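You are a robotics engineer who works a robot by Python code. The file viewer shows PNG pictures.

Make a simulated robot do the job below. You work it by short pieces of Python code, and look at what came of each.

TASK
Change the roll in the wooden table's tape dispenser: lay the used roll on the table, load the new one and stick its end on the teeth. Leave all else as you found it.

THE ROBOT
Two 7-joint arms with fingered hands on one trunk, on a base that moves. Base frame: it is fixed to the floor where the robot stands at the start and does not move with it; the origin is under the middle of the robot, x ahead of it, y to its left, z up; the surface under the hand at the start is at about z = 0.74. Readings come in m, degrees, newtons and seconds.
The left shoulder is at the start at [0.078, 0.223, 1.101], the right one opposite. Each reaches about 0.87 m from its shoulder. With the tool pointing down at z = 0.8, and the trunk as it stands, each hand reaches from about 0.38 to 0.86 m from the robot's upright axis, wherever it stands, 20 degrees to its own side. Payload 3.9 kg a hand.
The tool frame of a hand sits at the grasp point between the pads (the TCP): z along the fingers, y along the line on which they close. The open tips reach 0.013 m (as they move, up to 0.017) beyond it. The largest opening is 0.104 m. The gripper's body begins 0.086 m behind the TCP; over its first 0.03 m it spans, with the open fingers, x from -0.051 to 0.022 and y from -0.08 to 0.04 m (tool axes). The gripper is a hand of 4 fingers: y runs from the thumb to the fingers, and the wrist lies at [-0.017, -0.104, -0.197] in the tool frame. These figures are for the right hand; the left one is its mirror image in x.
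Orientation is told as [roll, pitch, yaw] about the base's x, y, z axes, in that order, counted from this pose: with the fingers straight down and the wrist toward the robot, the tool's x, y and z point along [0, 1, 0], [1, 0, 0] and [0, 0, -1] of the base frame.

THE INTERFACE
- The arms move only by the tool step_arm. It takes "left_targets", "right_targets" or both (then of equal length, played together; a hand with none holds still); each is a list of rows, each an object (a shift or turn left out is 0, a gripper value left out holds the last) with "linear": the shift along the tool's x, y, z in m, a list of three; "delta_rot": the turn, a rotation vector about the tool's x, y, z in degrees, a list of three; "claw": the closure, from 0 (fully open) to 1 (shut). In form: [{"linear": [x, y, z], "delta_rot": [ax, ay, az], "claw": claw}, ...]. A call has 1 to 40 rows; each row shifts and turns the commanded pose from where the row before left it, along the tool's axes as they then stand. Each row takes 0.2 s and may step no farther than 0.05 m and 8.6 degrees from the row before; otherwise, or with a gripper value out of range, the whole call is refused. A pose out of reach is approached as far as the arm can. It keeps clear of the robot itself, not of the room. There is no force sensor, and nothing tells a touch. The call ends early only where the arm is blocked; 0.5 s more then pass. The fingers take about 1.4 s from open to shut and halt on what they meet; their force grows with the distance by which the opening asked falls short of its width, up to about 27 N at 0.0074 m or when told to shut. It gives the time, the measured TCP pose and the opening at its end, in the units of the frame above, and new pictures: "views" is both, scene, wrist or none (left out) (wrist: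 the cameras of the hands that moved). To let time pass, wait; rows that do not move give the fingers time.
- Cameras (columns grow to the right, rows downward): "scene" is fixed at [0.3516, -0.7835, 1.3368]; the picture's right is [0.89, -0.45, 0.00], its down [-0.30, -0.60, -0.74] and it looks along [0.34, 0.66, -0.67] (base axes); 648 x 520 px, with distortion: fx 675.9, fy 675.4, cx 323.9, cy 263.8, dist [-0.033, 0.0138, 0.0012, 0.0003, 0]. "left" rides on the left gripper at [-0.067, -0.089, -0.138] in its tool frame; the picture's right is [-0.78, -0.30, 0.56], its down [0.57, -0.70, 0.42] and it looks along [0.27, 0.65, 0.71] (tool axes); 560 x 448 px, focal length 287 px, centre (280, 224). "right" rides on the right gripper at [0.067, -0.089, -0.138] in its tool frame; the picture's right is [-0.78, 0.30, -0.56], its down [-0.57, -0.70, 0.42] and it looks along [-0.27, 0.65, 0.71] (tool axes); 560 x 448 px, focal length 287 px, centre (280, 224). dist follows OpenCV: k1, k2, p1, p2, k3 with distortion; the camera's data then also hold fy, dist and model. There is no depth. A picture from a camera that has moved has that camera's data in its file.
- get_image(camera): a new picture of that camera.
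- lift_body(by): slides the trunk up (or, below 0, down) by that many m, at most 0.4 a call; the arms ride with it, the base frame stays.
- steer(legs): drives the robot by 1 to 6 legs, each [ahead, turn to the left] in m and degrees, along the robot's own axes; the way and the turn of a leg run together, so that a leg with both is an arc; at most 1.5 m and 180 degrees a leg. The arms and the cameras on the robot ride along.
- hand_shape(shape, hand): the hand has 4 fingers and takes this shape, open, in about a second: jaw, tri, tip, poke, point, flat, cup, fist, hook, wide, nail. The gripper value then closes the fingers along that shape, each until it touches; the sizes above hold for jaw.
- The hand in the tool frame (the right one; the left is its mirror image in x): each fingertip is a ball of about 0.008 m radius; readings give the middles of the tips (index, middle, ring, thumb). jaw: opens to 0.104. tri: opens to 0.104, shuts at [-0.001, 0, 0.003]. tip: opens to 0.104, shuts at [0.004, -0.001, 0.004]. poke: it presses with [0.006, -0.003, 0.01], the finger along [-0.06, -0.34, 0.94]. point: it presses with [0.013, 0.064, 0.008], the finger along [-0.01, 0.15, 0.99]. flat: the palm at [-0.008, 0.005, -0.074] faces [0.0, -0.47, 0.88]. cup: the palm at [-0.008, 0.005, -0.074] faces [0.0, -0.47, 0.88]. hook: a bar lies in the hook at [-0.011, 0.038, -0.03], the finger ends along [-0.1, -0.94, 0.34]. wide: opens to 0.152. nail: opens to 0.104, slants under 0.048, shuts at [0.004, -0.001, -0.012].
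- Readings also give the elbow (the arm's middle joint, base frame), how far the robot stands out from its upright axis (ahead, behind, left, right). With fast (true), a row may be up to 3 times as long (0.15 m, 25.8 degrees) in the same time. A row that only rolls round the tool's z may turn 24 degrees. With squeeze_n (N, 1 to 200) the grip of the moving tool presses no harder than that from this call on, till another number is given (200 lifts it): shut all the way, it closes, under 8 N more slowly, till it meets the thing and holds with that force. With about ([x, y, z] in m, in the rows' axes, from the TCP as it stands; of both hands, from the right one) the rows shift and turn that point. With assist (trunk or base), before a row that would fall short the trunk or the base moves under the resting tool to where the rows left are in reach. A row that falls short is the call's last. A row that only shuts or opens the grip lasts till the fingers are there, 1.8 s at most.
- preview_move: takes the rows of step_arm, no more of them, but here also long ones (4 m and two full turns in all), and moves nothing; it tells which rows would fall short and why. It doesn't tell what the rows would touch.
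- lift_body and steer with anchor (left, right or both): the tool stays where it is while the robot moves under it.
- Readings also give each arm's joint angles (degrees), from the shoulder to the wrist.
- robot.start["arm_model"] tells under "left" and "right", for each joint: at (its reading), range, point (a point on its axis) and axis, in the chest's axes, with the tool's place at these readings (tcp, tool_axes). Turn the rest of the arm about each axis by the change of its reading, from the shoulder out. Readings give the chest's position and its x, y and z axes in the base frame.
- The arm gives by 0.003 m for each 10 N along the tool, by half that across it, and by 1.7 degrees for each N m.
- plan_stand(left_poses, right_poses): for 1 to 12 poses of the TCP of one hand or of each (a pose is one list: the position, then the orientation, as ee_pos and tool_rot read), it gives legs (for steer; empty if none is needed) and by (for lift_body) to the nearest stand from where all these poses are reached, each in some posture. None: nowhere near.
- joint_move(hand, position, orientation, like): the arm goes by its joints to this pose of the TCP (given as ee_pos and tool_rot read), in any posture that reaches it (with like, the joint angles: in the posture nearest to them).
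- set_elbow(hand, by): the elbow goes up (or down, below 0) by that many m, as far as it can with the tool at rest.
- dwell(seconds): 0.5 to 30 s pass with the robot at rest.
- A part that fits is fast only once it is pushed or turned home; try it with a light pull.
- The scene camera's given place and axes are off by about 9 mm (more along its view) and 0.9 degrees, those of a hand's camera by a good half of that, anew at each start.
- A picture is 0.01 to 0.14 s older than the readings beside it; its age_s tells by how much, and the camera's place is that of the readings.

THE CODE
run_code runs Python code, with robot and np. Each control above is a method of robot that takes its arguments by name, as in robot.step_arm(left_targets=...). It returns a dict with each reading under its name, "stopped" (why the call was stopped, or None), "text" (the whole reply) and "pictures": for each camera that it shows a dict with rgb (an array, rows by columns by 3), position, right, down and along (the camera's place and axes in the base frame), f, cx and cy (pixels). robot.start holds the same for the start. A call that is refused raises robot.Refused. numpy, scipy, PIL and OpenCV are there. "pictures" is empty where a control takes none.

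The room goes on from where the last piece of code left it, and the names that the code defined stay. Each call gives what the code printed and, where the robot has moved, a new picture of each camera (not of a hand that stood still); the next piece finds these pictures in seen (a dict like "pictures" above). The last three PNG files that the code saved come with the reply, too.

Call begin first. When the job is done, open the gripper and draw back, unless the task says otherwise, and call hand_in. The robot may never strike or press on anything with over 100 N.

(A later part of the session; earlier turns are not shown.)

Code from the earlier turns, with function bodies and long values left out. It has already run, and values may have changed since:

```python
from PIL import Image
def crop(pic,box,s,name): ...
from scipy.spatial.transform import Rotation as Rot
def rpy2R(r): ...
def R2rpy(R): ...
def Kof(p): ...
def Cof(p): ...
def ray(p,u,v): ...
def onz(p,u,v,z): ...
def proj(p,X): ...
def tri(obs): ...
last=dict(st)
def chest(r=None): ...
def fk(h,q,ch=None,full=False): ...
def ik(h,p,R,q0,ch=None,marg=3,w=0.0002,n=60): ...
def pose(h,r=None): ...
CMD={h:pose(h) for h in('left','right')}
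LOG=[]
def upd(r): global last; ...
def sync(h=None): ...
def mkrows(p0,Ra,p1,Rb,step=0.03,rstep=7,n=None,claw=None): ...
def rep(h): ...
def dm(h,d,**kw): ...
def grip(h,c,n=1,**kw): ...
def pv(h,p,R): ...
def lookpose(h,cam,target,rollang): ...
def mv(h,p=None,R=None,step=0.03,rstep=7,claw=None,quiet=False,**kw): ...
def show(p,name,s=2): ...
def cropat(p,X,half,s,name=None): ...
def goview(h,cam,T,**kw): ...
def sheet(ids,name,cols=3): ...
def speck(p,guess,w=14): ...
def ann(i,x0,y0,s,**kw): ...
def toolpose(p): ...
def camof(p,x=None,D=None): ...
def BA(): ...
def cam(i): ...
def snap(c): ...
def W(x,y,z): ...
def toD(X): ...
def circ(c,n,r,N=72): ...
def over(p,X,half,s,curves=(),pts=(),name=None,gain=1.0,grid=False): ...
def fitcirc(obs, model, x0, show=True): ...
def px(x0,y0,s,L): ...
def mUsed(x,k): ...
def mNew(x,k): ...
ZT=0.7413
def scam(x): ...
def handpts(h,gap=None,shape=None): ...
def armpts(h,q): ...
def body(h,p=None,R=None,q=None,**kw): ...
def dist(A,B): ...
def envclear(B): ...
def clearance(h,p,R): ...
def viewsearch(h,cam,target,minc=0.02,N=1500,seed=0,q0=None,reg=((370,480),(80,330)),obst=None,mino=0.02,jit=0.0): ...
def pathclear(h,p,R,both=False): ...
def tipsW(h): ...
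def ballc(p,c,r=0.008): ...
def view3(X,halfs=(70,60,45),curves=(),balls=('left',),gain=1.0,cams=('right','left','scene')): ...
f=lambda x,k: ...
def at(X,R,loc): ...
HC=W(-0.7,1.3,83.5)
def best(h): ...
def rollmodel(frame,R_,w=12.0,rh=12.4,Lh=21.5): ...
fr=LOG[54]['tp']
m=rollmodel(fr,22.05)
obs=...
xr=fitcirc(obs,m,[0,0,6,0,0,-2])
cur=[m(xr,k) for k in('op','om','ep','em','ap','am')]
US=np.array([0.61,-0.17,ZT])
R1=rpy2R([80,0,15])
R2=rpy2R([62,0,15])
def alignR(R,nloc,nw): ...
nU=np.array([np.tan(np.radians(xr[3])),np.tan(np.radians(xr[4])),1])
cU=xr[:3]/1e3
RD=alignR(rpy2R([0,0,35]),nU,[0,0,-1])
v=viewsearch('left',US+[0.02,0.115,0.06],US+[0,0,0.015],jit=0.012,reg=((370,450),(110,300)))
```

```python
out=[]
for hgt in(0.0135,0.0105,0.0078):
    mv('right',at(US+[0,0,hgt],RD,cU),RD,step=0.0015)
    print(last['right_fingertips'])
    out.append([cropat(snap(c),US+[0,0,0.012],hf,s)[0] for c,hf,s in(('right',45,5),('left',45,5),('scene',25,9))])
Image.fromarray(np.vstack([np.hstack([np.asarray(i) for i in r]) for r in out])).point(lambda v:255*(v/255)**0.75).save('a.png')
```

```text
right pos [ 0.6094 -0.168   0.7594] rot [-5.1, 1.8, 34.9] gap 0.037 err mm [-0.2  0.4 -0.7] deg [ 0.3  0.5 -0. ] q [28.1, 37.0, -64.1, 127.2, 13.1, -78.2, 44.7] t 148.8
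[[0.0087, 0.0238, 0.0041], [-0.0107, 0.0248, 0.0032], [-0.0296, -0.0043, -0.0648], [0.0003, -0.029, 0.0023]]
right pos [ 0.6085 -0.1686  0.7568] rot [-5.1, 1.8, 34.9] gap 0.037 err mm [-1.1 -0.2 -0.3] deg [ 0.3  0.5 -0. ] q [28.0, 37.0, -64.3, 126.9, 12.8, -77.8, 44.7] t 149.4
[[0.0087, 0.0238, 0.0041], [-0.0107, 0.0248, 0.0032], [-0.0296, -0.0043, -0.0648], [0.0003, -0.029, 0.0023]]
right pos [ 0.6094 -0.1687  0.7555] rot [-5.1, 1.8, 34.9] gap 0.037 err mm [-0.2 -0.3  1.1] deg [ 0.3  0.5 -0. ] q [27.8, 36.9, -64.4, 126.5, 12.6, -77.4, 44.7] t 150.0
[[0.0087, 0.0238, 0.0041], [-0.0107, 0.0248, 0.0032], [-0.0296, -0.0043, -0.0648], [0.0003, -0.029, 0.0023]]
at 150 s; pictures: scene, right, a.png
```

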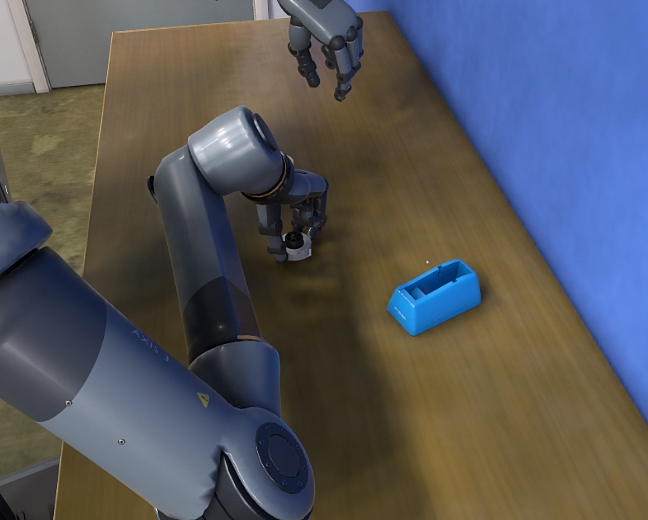

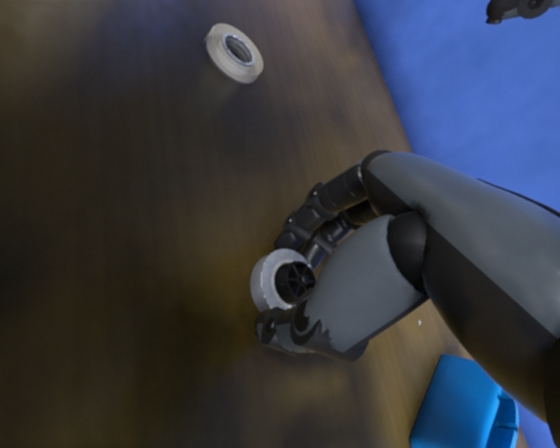

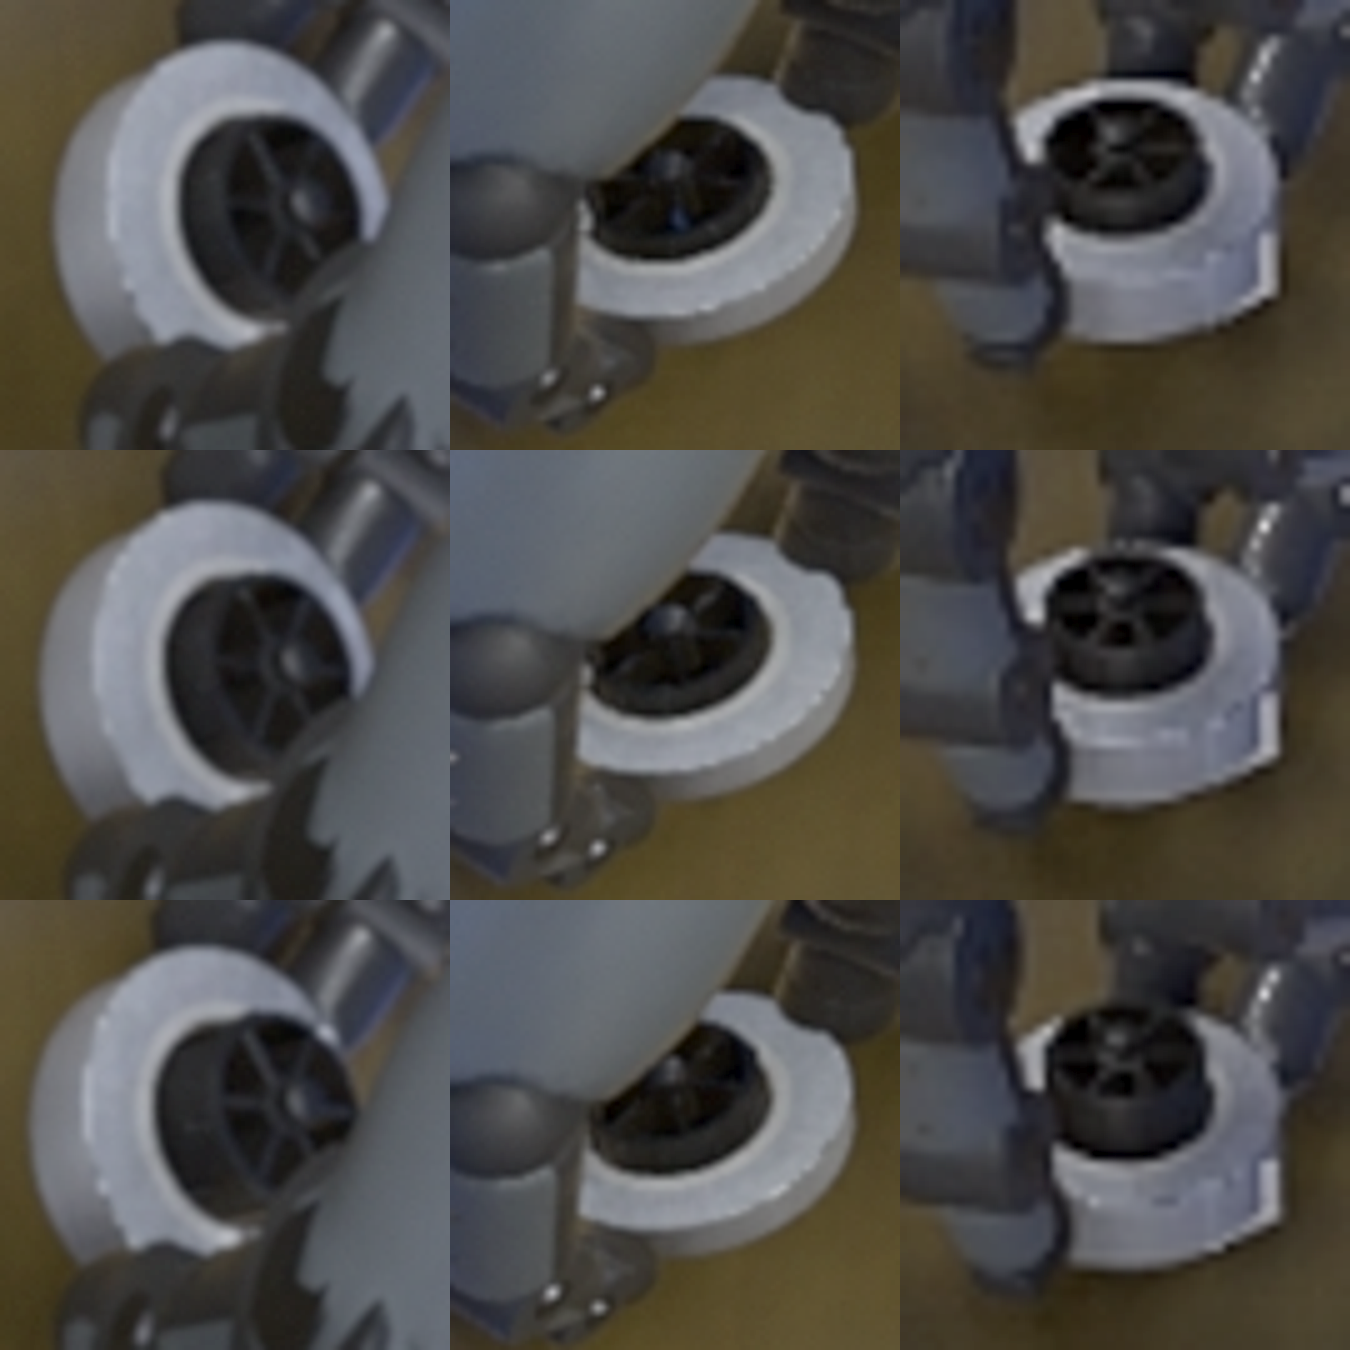

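```python
mv('right',at(US+[0,0,0.0066],RD,cU),RD,step=0.0015)
grip('right',0.5,n=2,squeeze_n=200)
RD0=rpy2R([0,0,35])
mv('right',US+[0,0,0.040],RD0,step=0.008)
k=view3(US+[0,0,0.015],cams=('right','left','scene'),halfs=(50,45,30),balls=(),gain=1.5)
```

```text
right pos [ 0.609  -0.1687  0.7552] rot [-5.1, 1.5, 34.9] gap 0.0369 err mm [-0.6 -0.3  2. ] deg [ 0.5  0.2 -0. ] q [27.6, 37.0, -64.5, 126.6, 12.2, -77.1, 44.8] t 150.7
right gap 0.0541 tips [[0.0101, 0.0362, 0.0045], [-0.0099, 0.0343, 0.0036], [-0.0304, -0.0066, -0.0536], [-0.0005, -0.0351, 0.0029]] None
right pos [ 0.6086 -0.169   0.7806] rot [0.1, 0.0, 35.1] gap 0.0524 err mm [-1.4  1.  -0.7] deg [0.1 0.1 0.1] q [26.5, 39.2, -59.5, 130.5, 17.9, -75.6, 44.2] t 153.6
a.png id 72 box (218, 242, 318, 342) scale 9
b.png id 73 box (456, 117, 546, 207) scale 10
c.png id 74 box (264, 213, 324, 273) scale 16
at 154 s; pictures: scene, right, a.png, b.png, c.png
```

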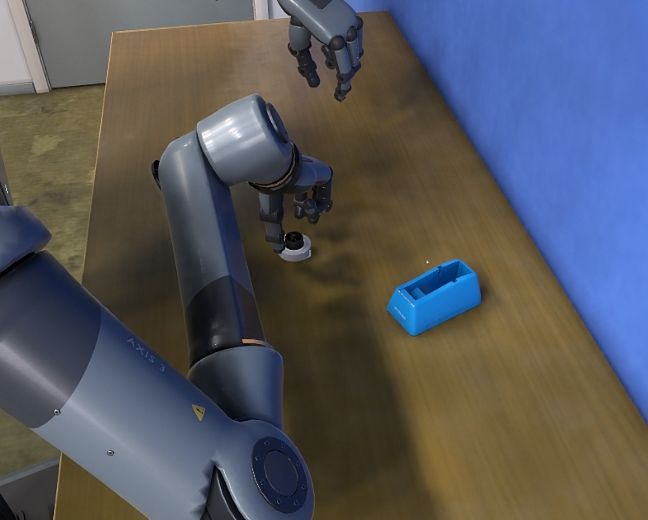

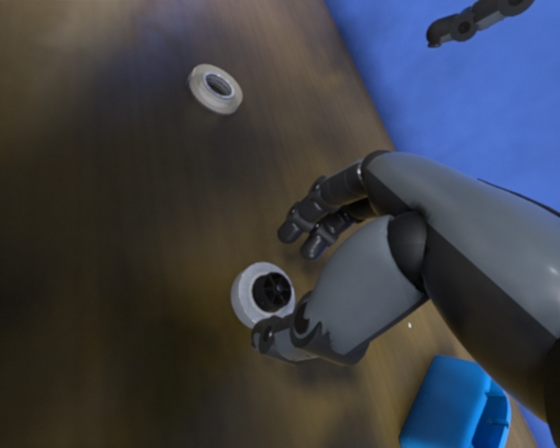

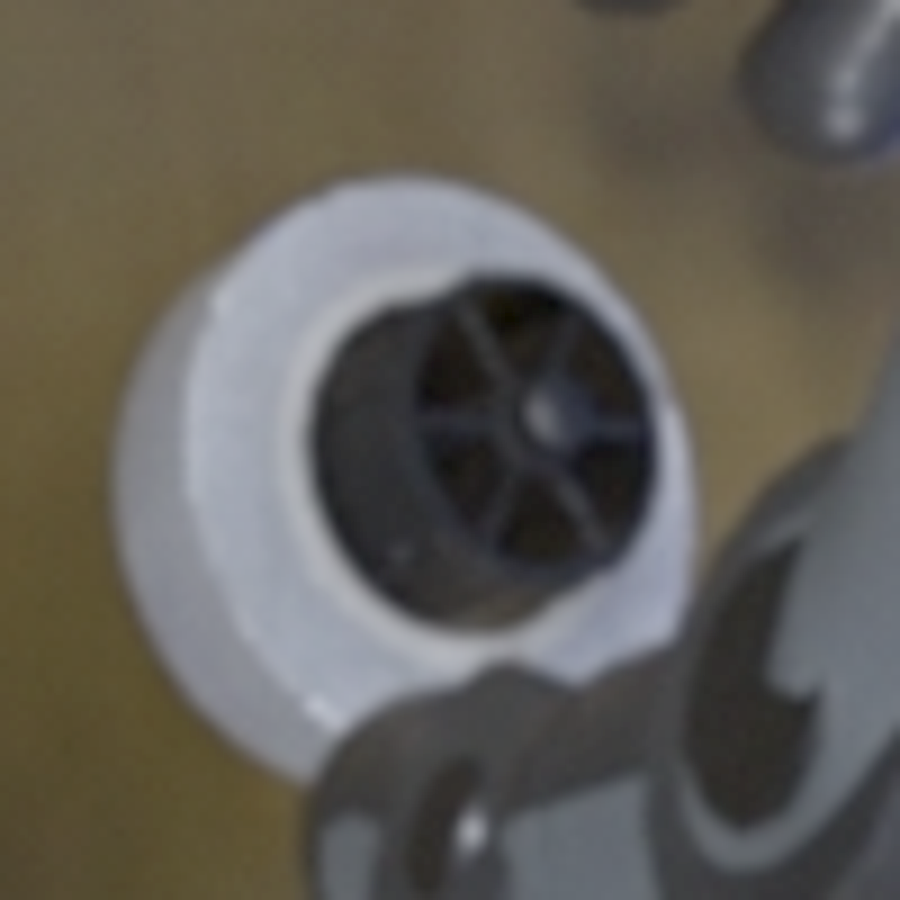

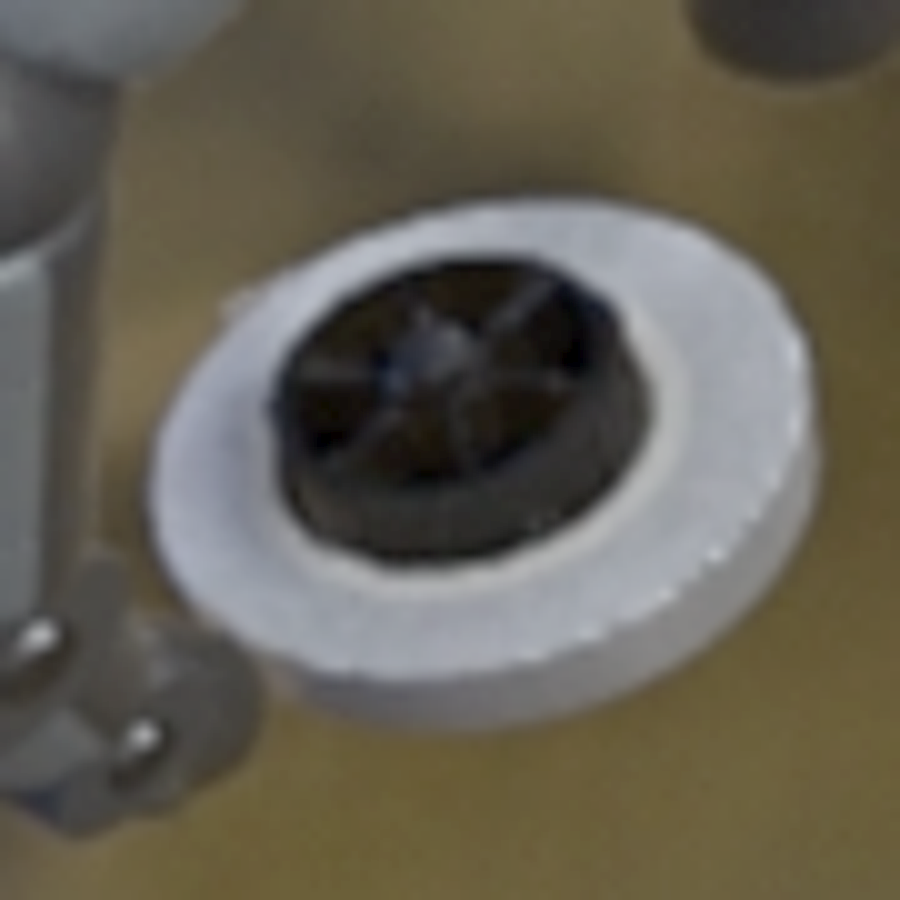

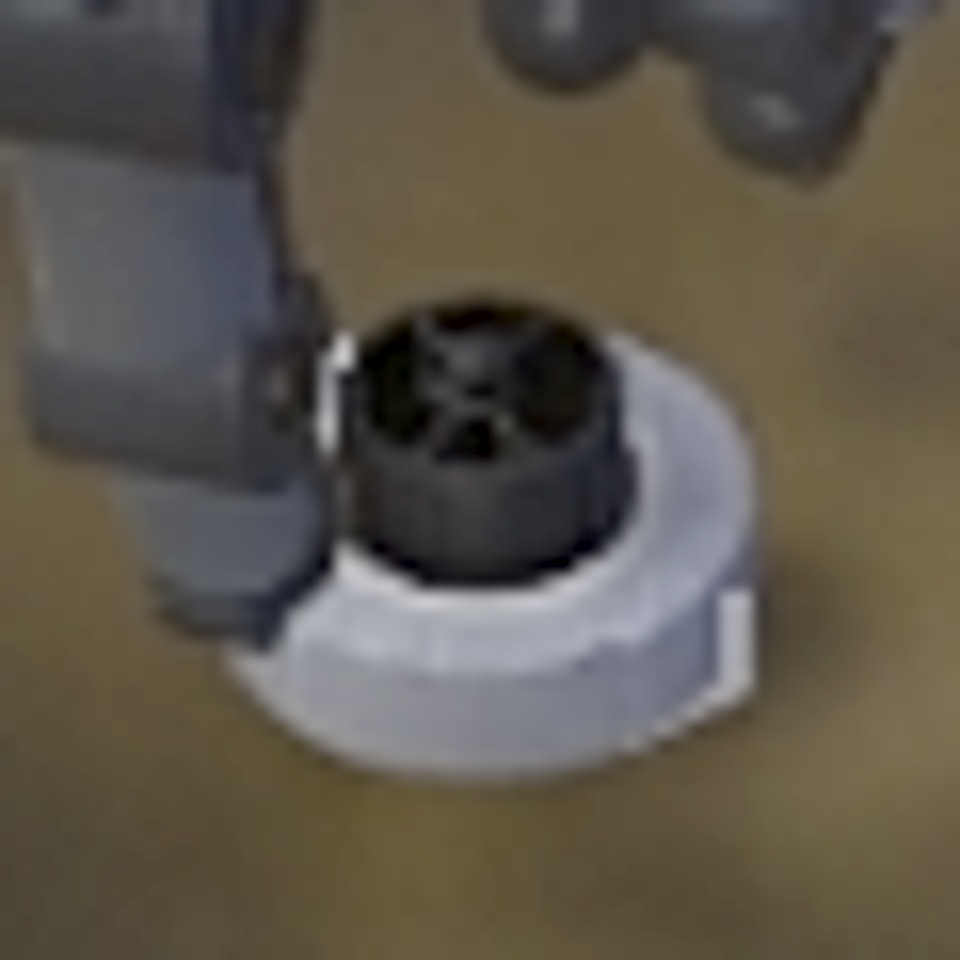

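```python
def m2(x,k):
    return rollmodel((US,np.eye(3)),22.05,rh=(x[6] if k[0]=='e' else x[7]))(x,k)
obs=[(cam(72),'op',px(218,242,9,[(187,430),(215,300),(320,200),(410,176),(560,245),(690,480),(230,610),(310,710)])),
(cam(72),'om',px(218,242,9,[(112,490),(150,340),(160,650),(290,775)])),
(cam(72),'hp',px(218,242,9,[(310,440),(360,320),(360,580),(470,635)])),
(cam(72),'ep',px(218,242,9,[(490,272),(600,310),(655,430),(600,570)])),
(cam(73),'op',px(456,117,10,[(152,490),(260,295),(560,198),(760,280),(810,390),(715,555),(400,678),(200,610)])),
(cam(73),'om',px(456,117,10,[(460,730),(680,665),(815,490)])),
(cam(73),'hp',px(456,117,10,[(420,568),(590,500),(650,410)])),
(cam(73),'ep',px(456,117,10,[(490,253),(350,305),(275,410),(600,290)])),
(cam(74),'om',px(264,213,16,[(480,778),(320,735),(640,745)])),
(cam(74),'hp',px(264,213,16,[(480,588),(610,530)])),
(cam(74),'ep',px(264,213,16,[(480,297),(380,330),(600,345)]))]
x2=fitcirc(obs,m2,[0,0,7,0,0,7,12,12.5])
cur=[m2(x2,k) for k in('op','om','ep','hp','ap')]
over(cam(72),US+[0,0,.012],45,10,cur,name='a.png',gain=1.5);over(cam(73),US+[0,0,.012],45,10,cur,name='b.png',gain=1.5)
```

```text
fit [-1.1467 -0.929   9.8602 -0.0878  0.1061  5.4748 11.3916 12.4418] rms px 0.41 sd [0.1401 0.162  0.2445 0.6795 0.8975 0.593  0.2675 0.1641]
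a.png id 72 box (221, 248, 311, 338) scale 10
b.png id 73 box (456, 119, 546, 209) scale 10
at 154 s; pictures: a.png, b.png
```

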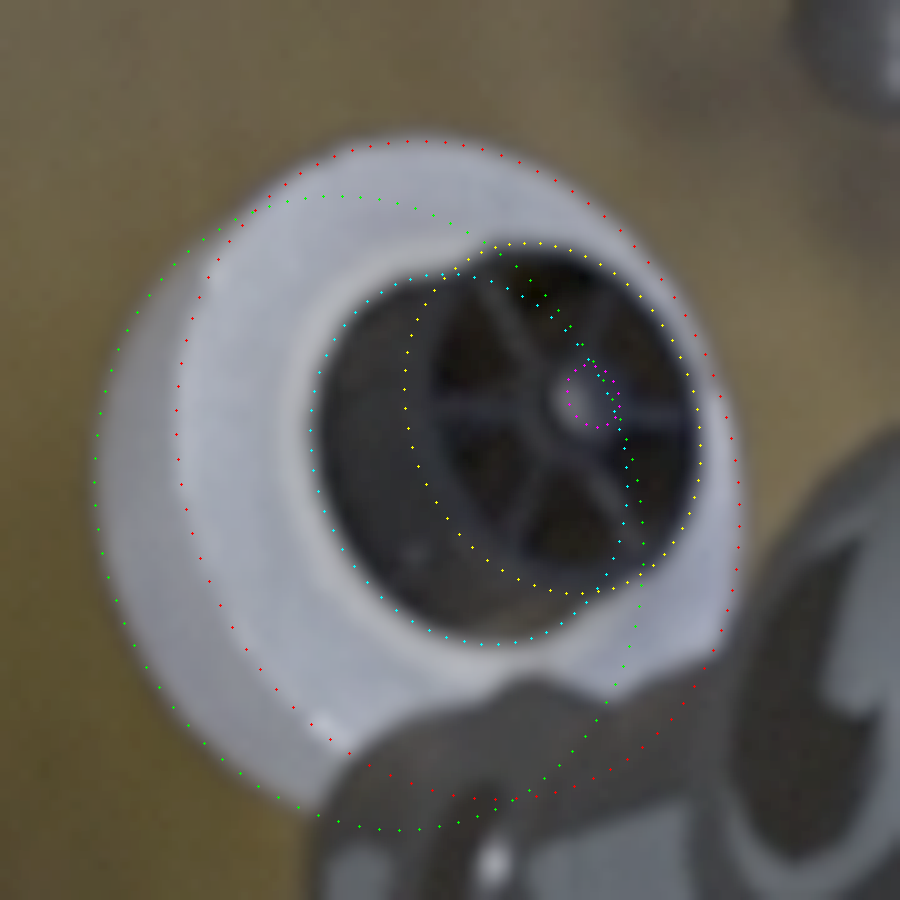

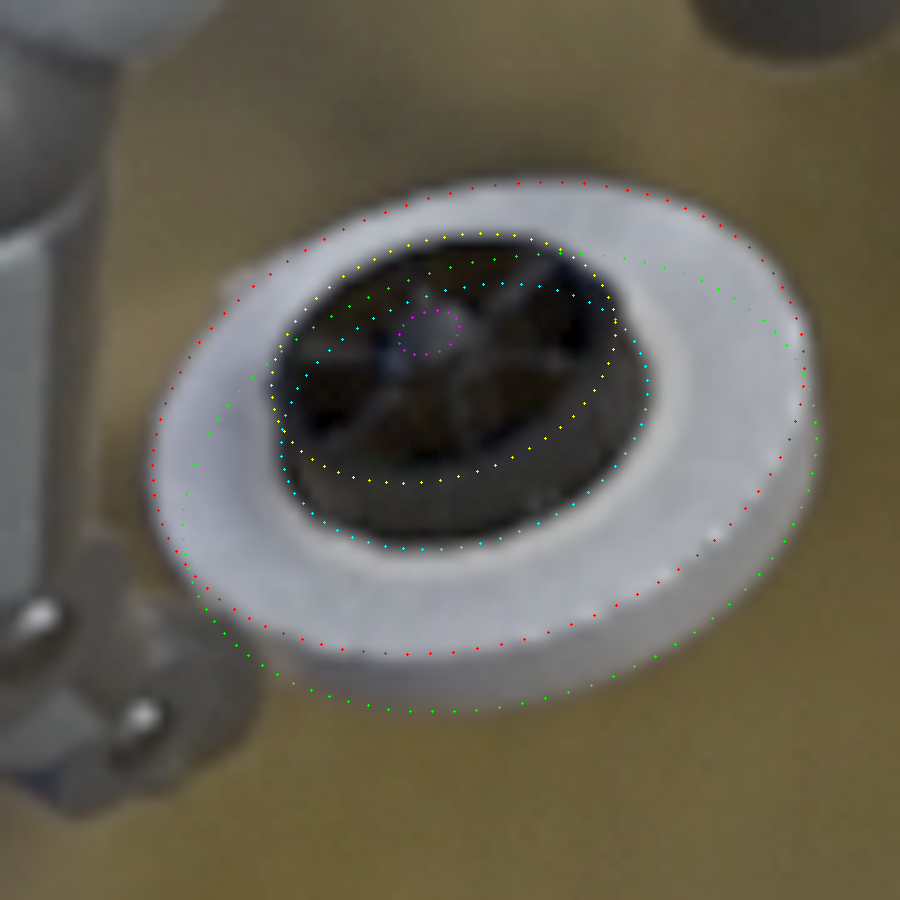

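```python
HB=US+np.array([x2[0],x2[1],0])/1e3
loc=[-0.001,0.0005,0.0037]
grip('right',0.735,n=3)
mv('right',at(HB+[0,0,0.036],RD0,loc),RD0,step=0.004)
mv('right',at(HB+[0,0,0.0245],RD0,loc),RD0,step=0.003)
k=view3(US+[0,0,0.015],cams=('right','left','scene'),halfs=(50,45,30),balls=(),gain=1.5)
```

```text
right gap 0.0249 tips [[0.0091, 0.022, 0.004], [-0.0107, 0.0213, 0.004], [-0.0304, -0.0066, -0.0536], [0.0002, -0.022, 0.0026]] None
right pos [ 0.6066 -0.1701  0.7794] rot [0.0, 0.0, 35.1] gap 0.025 err mm [-1.3  0.3 -1.6] deg [0.  0.  0.1] q [26.3, 39.3, -59.6, 130.8, 17.7, -75.7, 44.3] t 155.6
right pos [ 0.608  -0.1703  0.7687] rot [0.0, 0.1, 35.1] gap 0.025 err mm [ 0.1  0.1 -0.8] deg [-0.1  0.1  0.1] q [25.5, 39.2, -60.4, 129.5, 16.5, -74.1, 44.2] t 156.7
a.png id 75 box (229, 234, 329, 334) scale 9
b.png id 76 box (456, 117, 546, 207) scale 10
c.png id 77 box (264, 213, 324, 273) scale 16
at 157 s; pictures: scene, right, a.png, b.png, c.png
```

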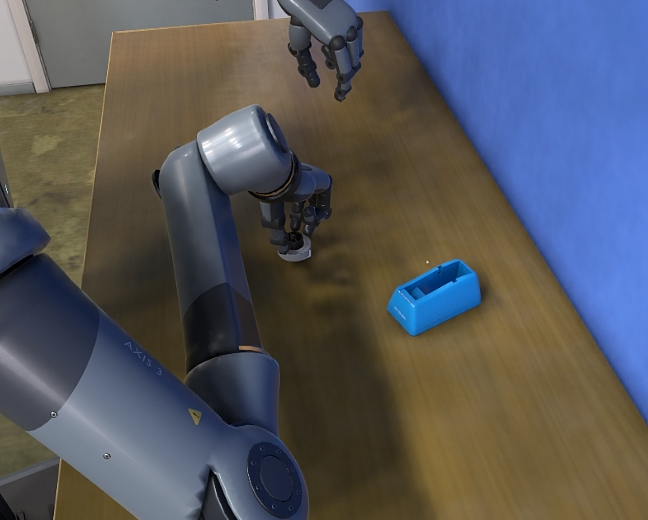

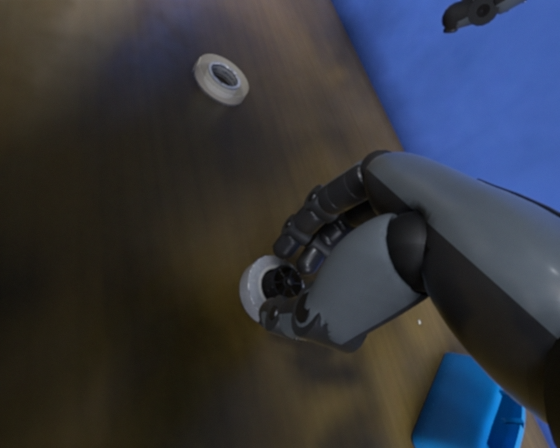

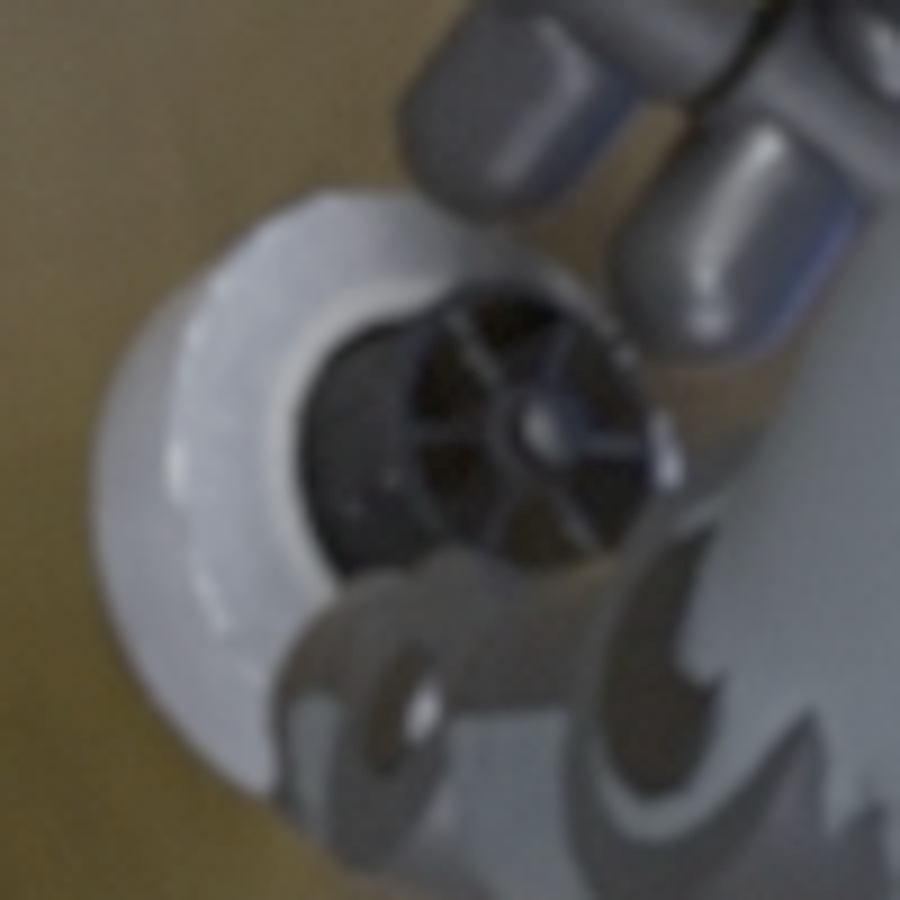

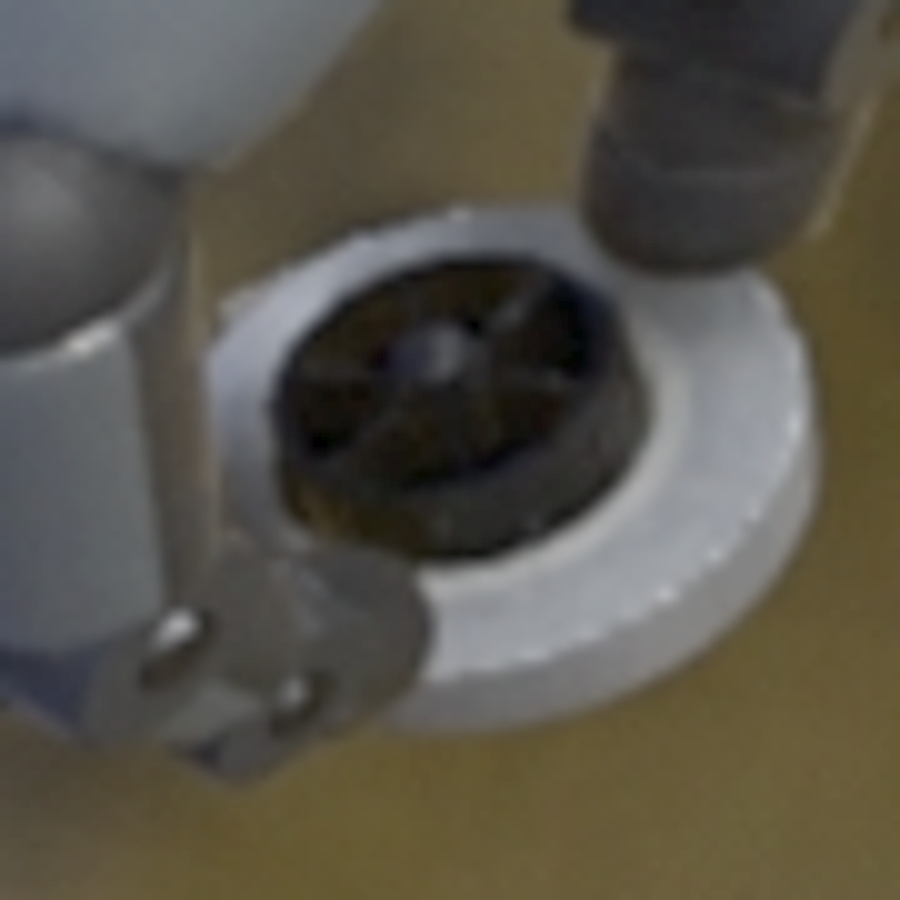

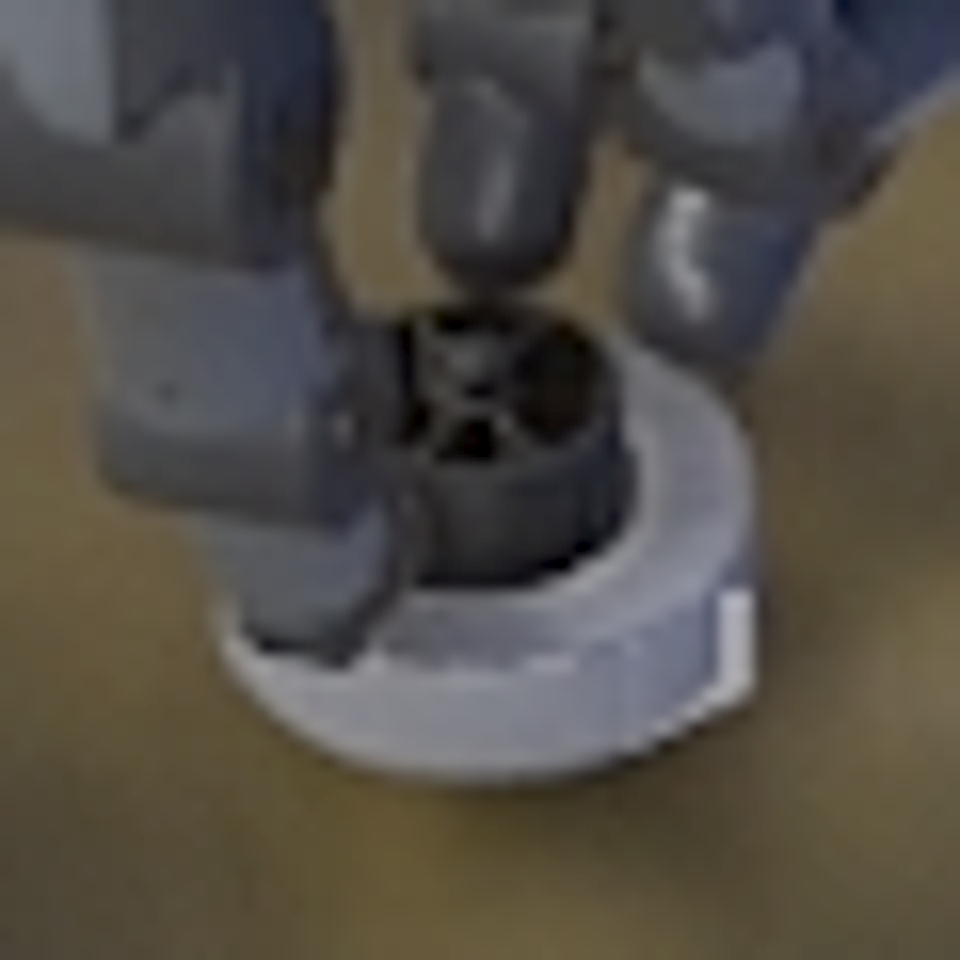

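```python
loc=[-0.001,0.0012,0.0037]
mv('right',at(HB+[0,0,0.0245],RD0,loc),RD0,step=0.003,quiet=True)
grip('right',0.768,n=2)
mv('right',at(HB+[0,0,0.0198],RD0,loc),RD0,step=0.0015)
k=view3(US+[0,0,0.015],cams=('right','left','scene'),halfs=(50,45,30),balls=(),gain=1.5)
```

```text
right gap 0.0242 tips [[0.0091, 0.0202, 0.0045], [-0.0111, 0.0204, 0.0045], [-0.0304, -0.0066, -0.0536], [-0.0002, -0.0203, 0.0029]] None
right pos [ 0.6067 -0.17    0.7633] rot [0.1, 0.0, 35.1] gap 0.0243 err mm [-0.6  0.8 -1.5] deg [0.1 0.1 0.1] q [25.0, 39.2, -60.7, 129.2, 15.9, -73.5, 44.2] t 158.8
a.png id 78 box (234, 232, 334, 332) scale 9
b.png id 79 box (455, 117, 545, 207) scale 10
c.png id 80 box (264, 213, 324, 273) scale 16
at 159 s; pictures: scene, right, a.png, b.png, c.png
```

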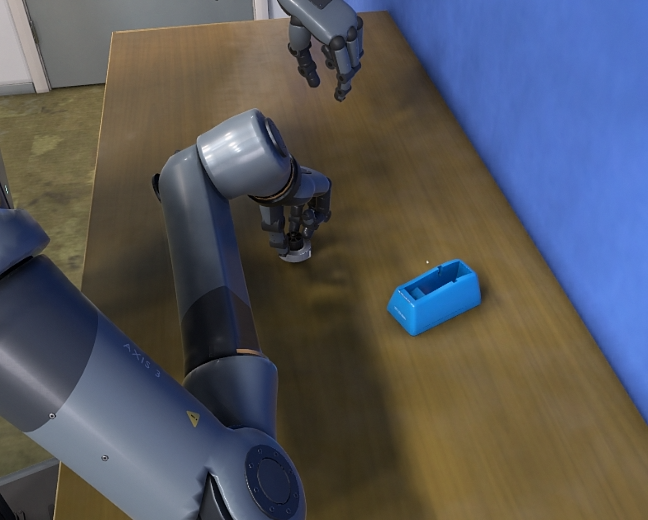

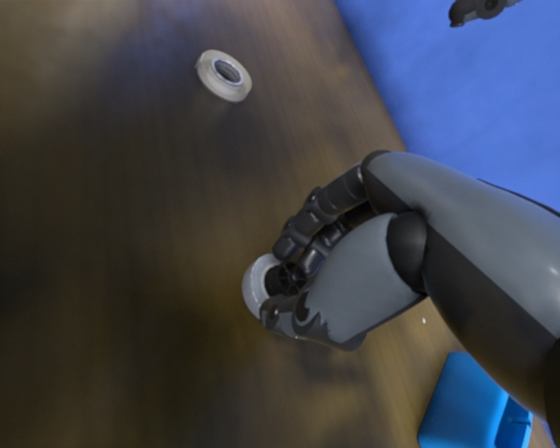

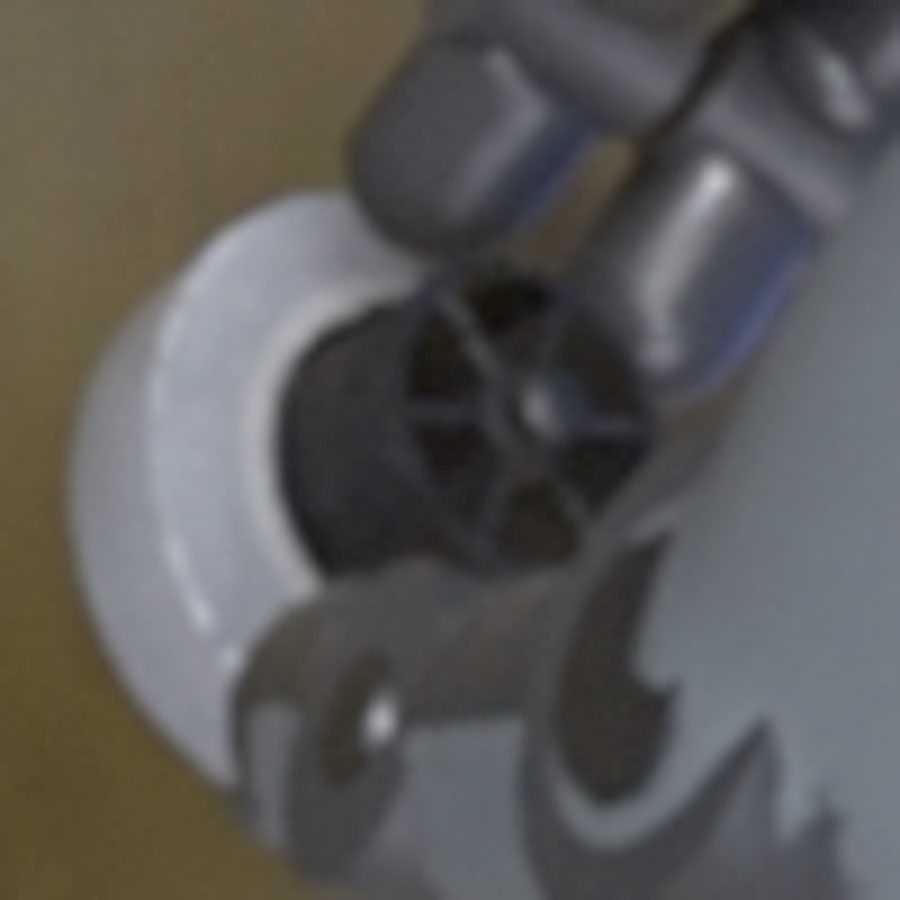

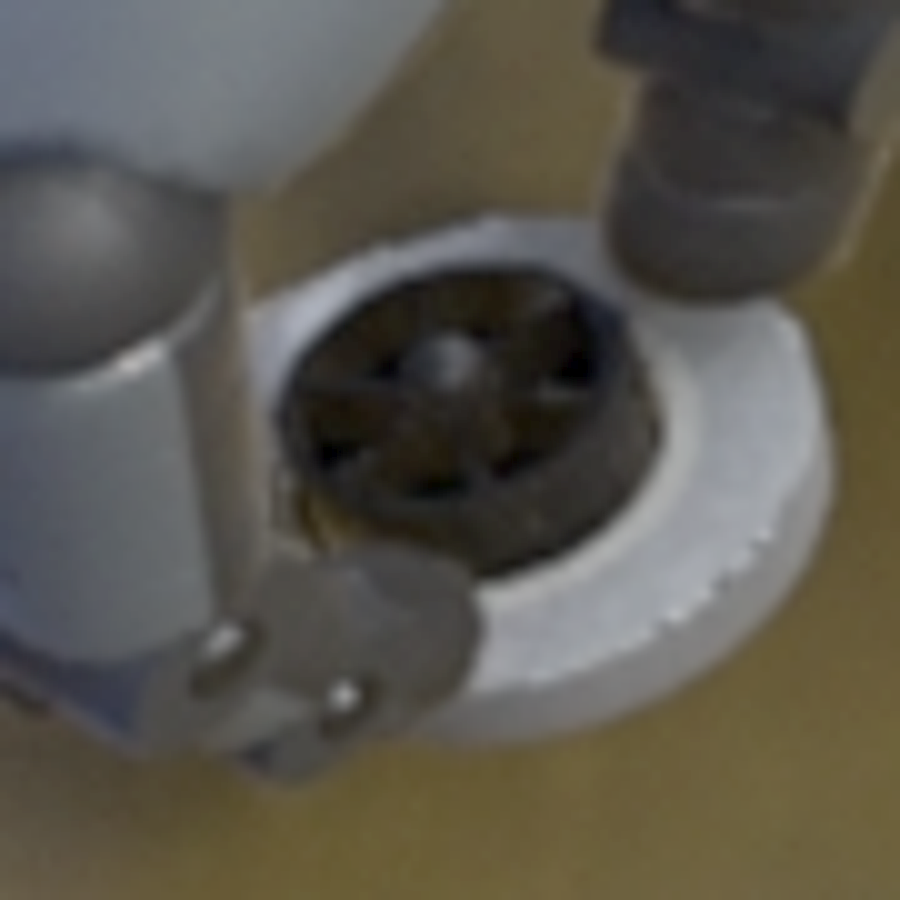

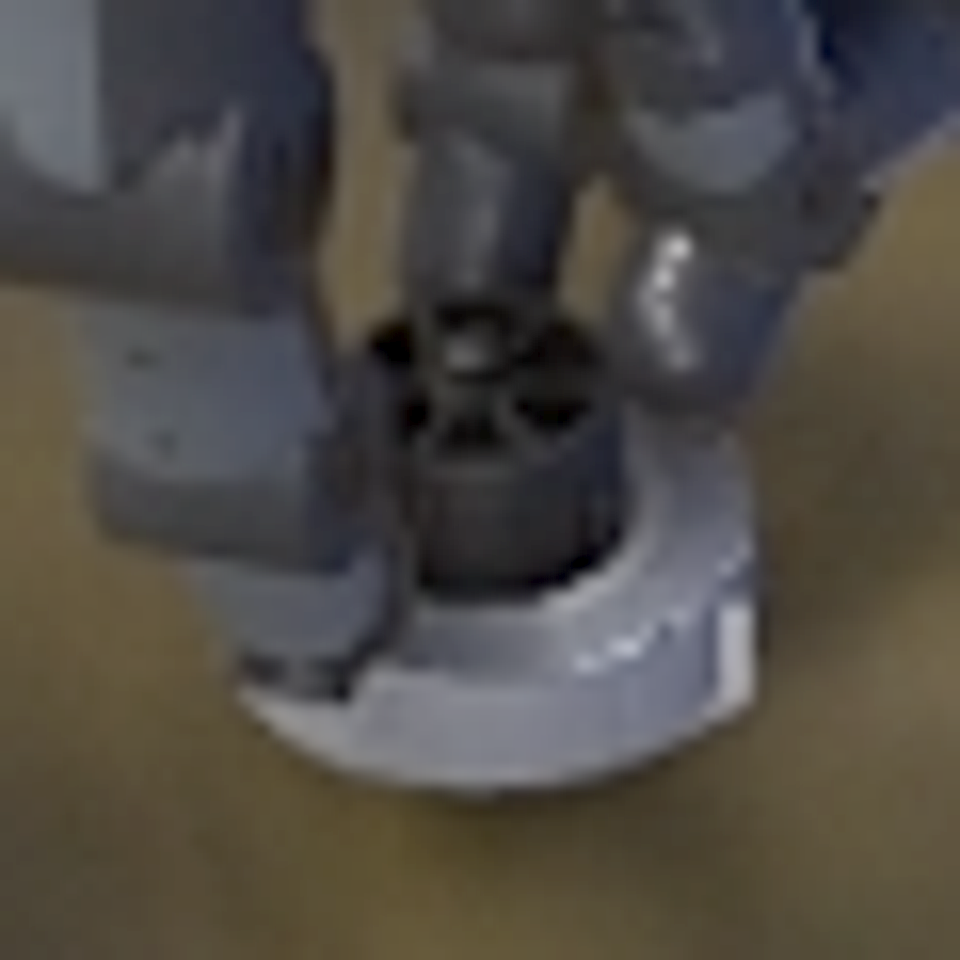

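```python
mv('right',at(HB+[0,0,0.0190],RD0,loc),RD0,step=0.0015)
grip('right',1.0,n=2,squeeze_n=10)
g1=snap('right');g2=snap('scene')
dm('right',[0,0,0.008],step=0.002);print(last['right_fingertips'])
k=view3(US+[0,0,0.02],cams=('right','left','scene'),halfs=(50,45,30),balls=(),gain=1.5)
```

```text
right pos [ 0.6063 -0.1704  0.7633] rot [0.1, -0.1, 35.1] gap 0.0244 err mm [-1.   0.4 -0.7] deg [ 0.1 -0.   0.1] q [24.9, 39.3, -60.7, 129.3, 15.8, -73.3, 44.2] t 159.2
right gap 0.0188 tips [[0.0077, 0.0161, 0.0043], [-0.0107, 0.0161, 0.0042], [-0.0289, -0.0064, -0.0564], [-0.0005, -0.0175, 0.0033]] None
right pos [ 0.6063 -0.171   0.7718] rot [0.0, 0.2, 35.0] gap 0.0169 err mm [-1.  -0.2 -0.2] deg [-0.1  0.2  0. ] q [25.4, 39.5, -60.1, 130.1, 16.7, -74.4, 44.1] t 161.3
[[0.0077, 0.0161, 0.0043], [-0.0111, 0.0168, 0.0034], [-0.0302, -0.0058, -0.0639], [-0.0005, -0.0175, 0.0033]]
a.png id 83 box (231, 232, 331, 332) scale 9
b.png id 84 box (455, 115, 545, 205) scale 10
c.png id 85 box (264, 210, 324, 270) scale 16
at 161 s; pictures: scene, right, a.png, b.png, c.png
```

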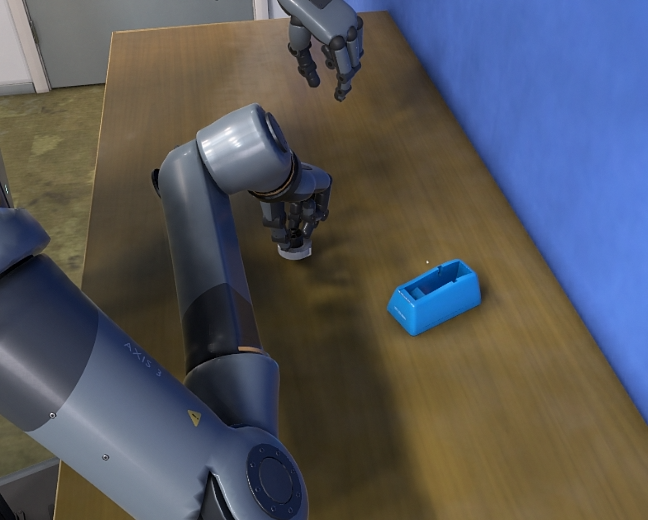

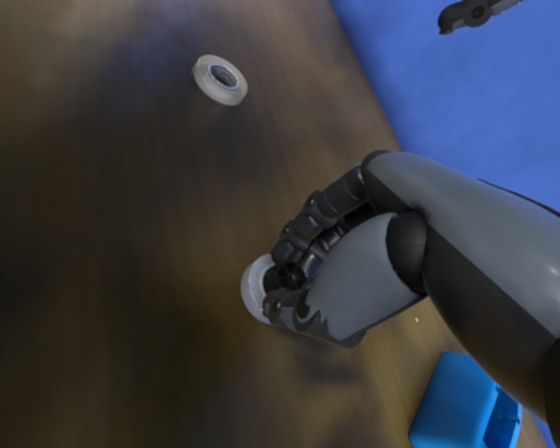

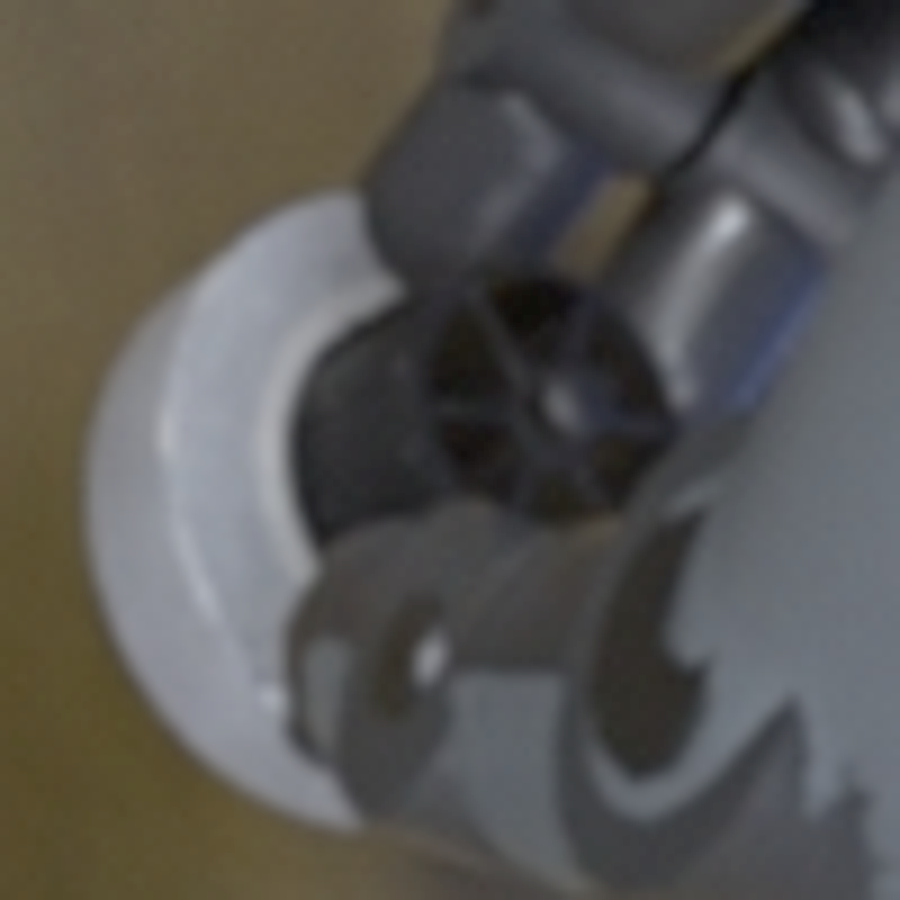

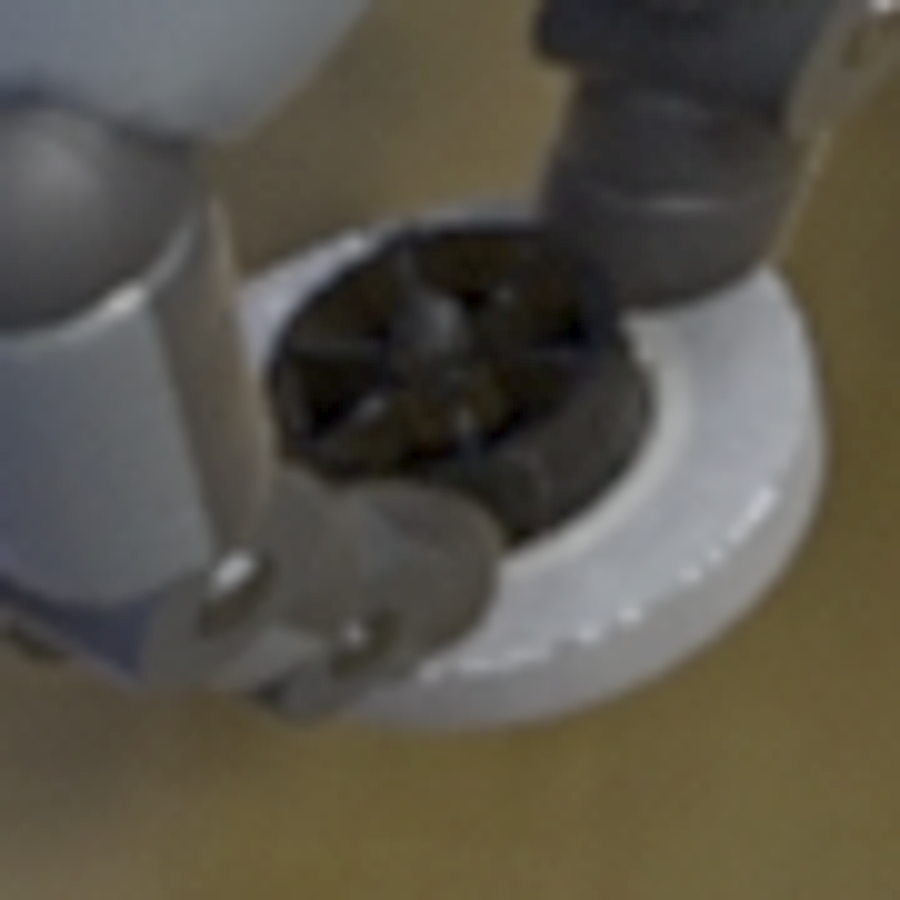

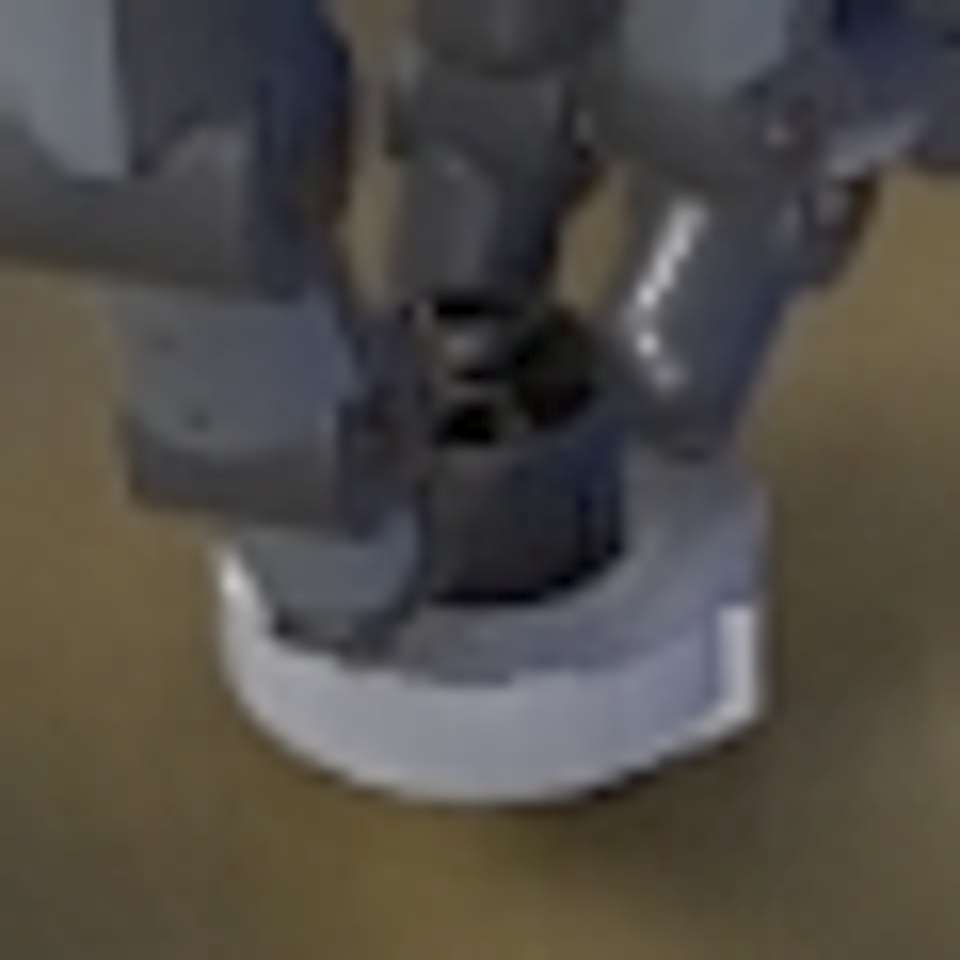

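```python
def strip(ps,X,hf,s,name,gain=1.4):
    rows=[np.hstack([np.asarray(cropat(p,X,h_,s_)[0]) for p,h_,s_ in zip(r,hf,s)]) for r in ps]
    Image.fromarray(np.vstack(rows)).point(lambda v:255*(v/255)**(1/gain)).save(name)
upd(robot.dwell(seconds=3))
k2=[snap('right'),snap('left'),snap('scene')]
strip([k,k2],US+[0,0,0.02],(45,45,25),(5,5,9),'a.png');print(last['right_finger_gap'])
```

```text
0.0169
at 164 s; pictures: scene, a.png
```

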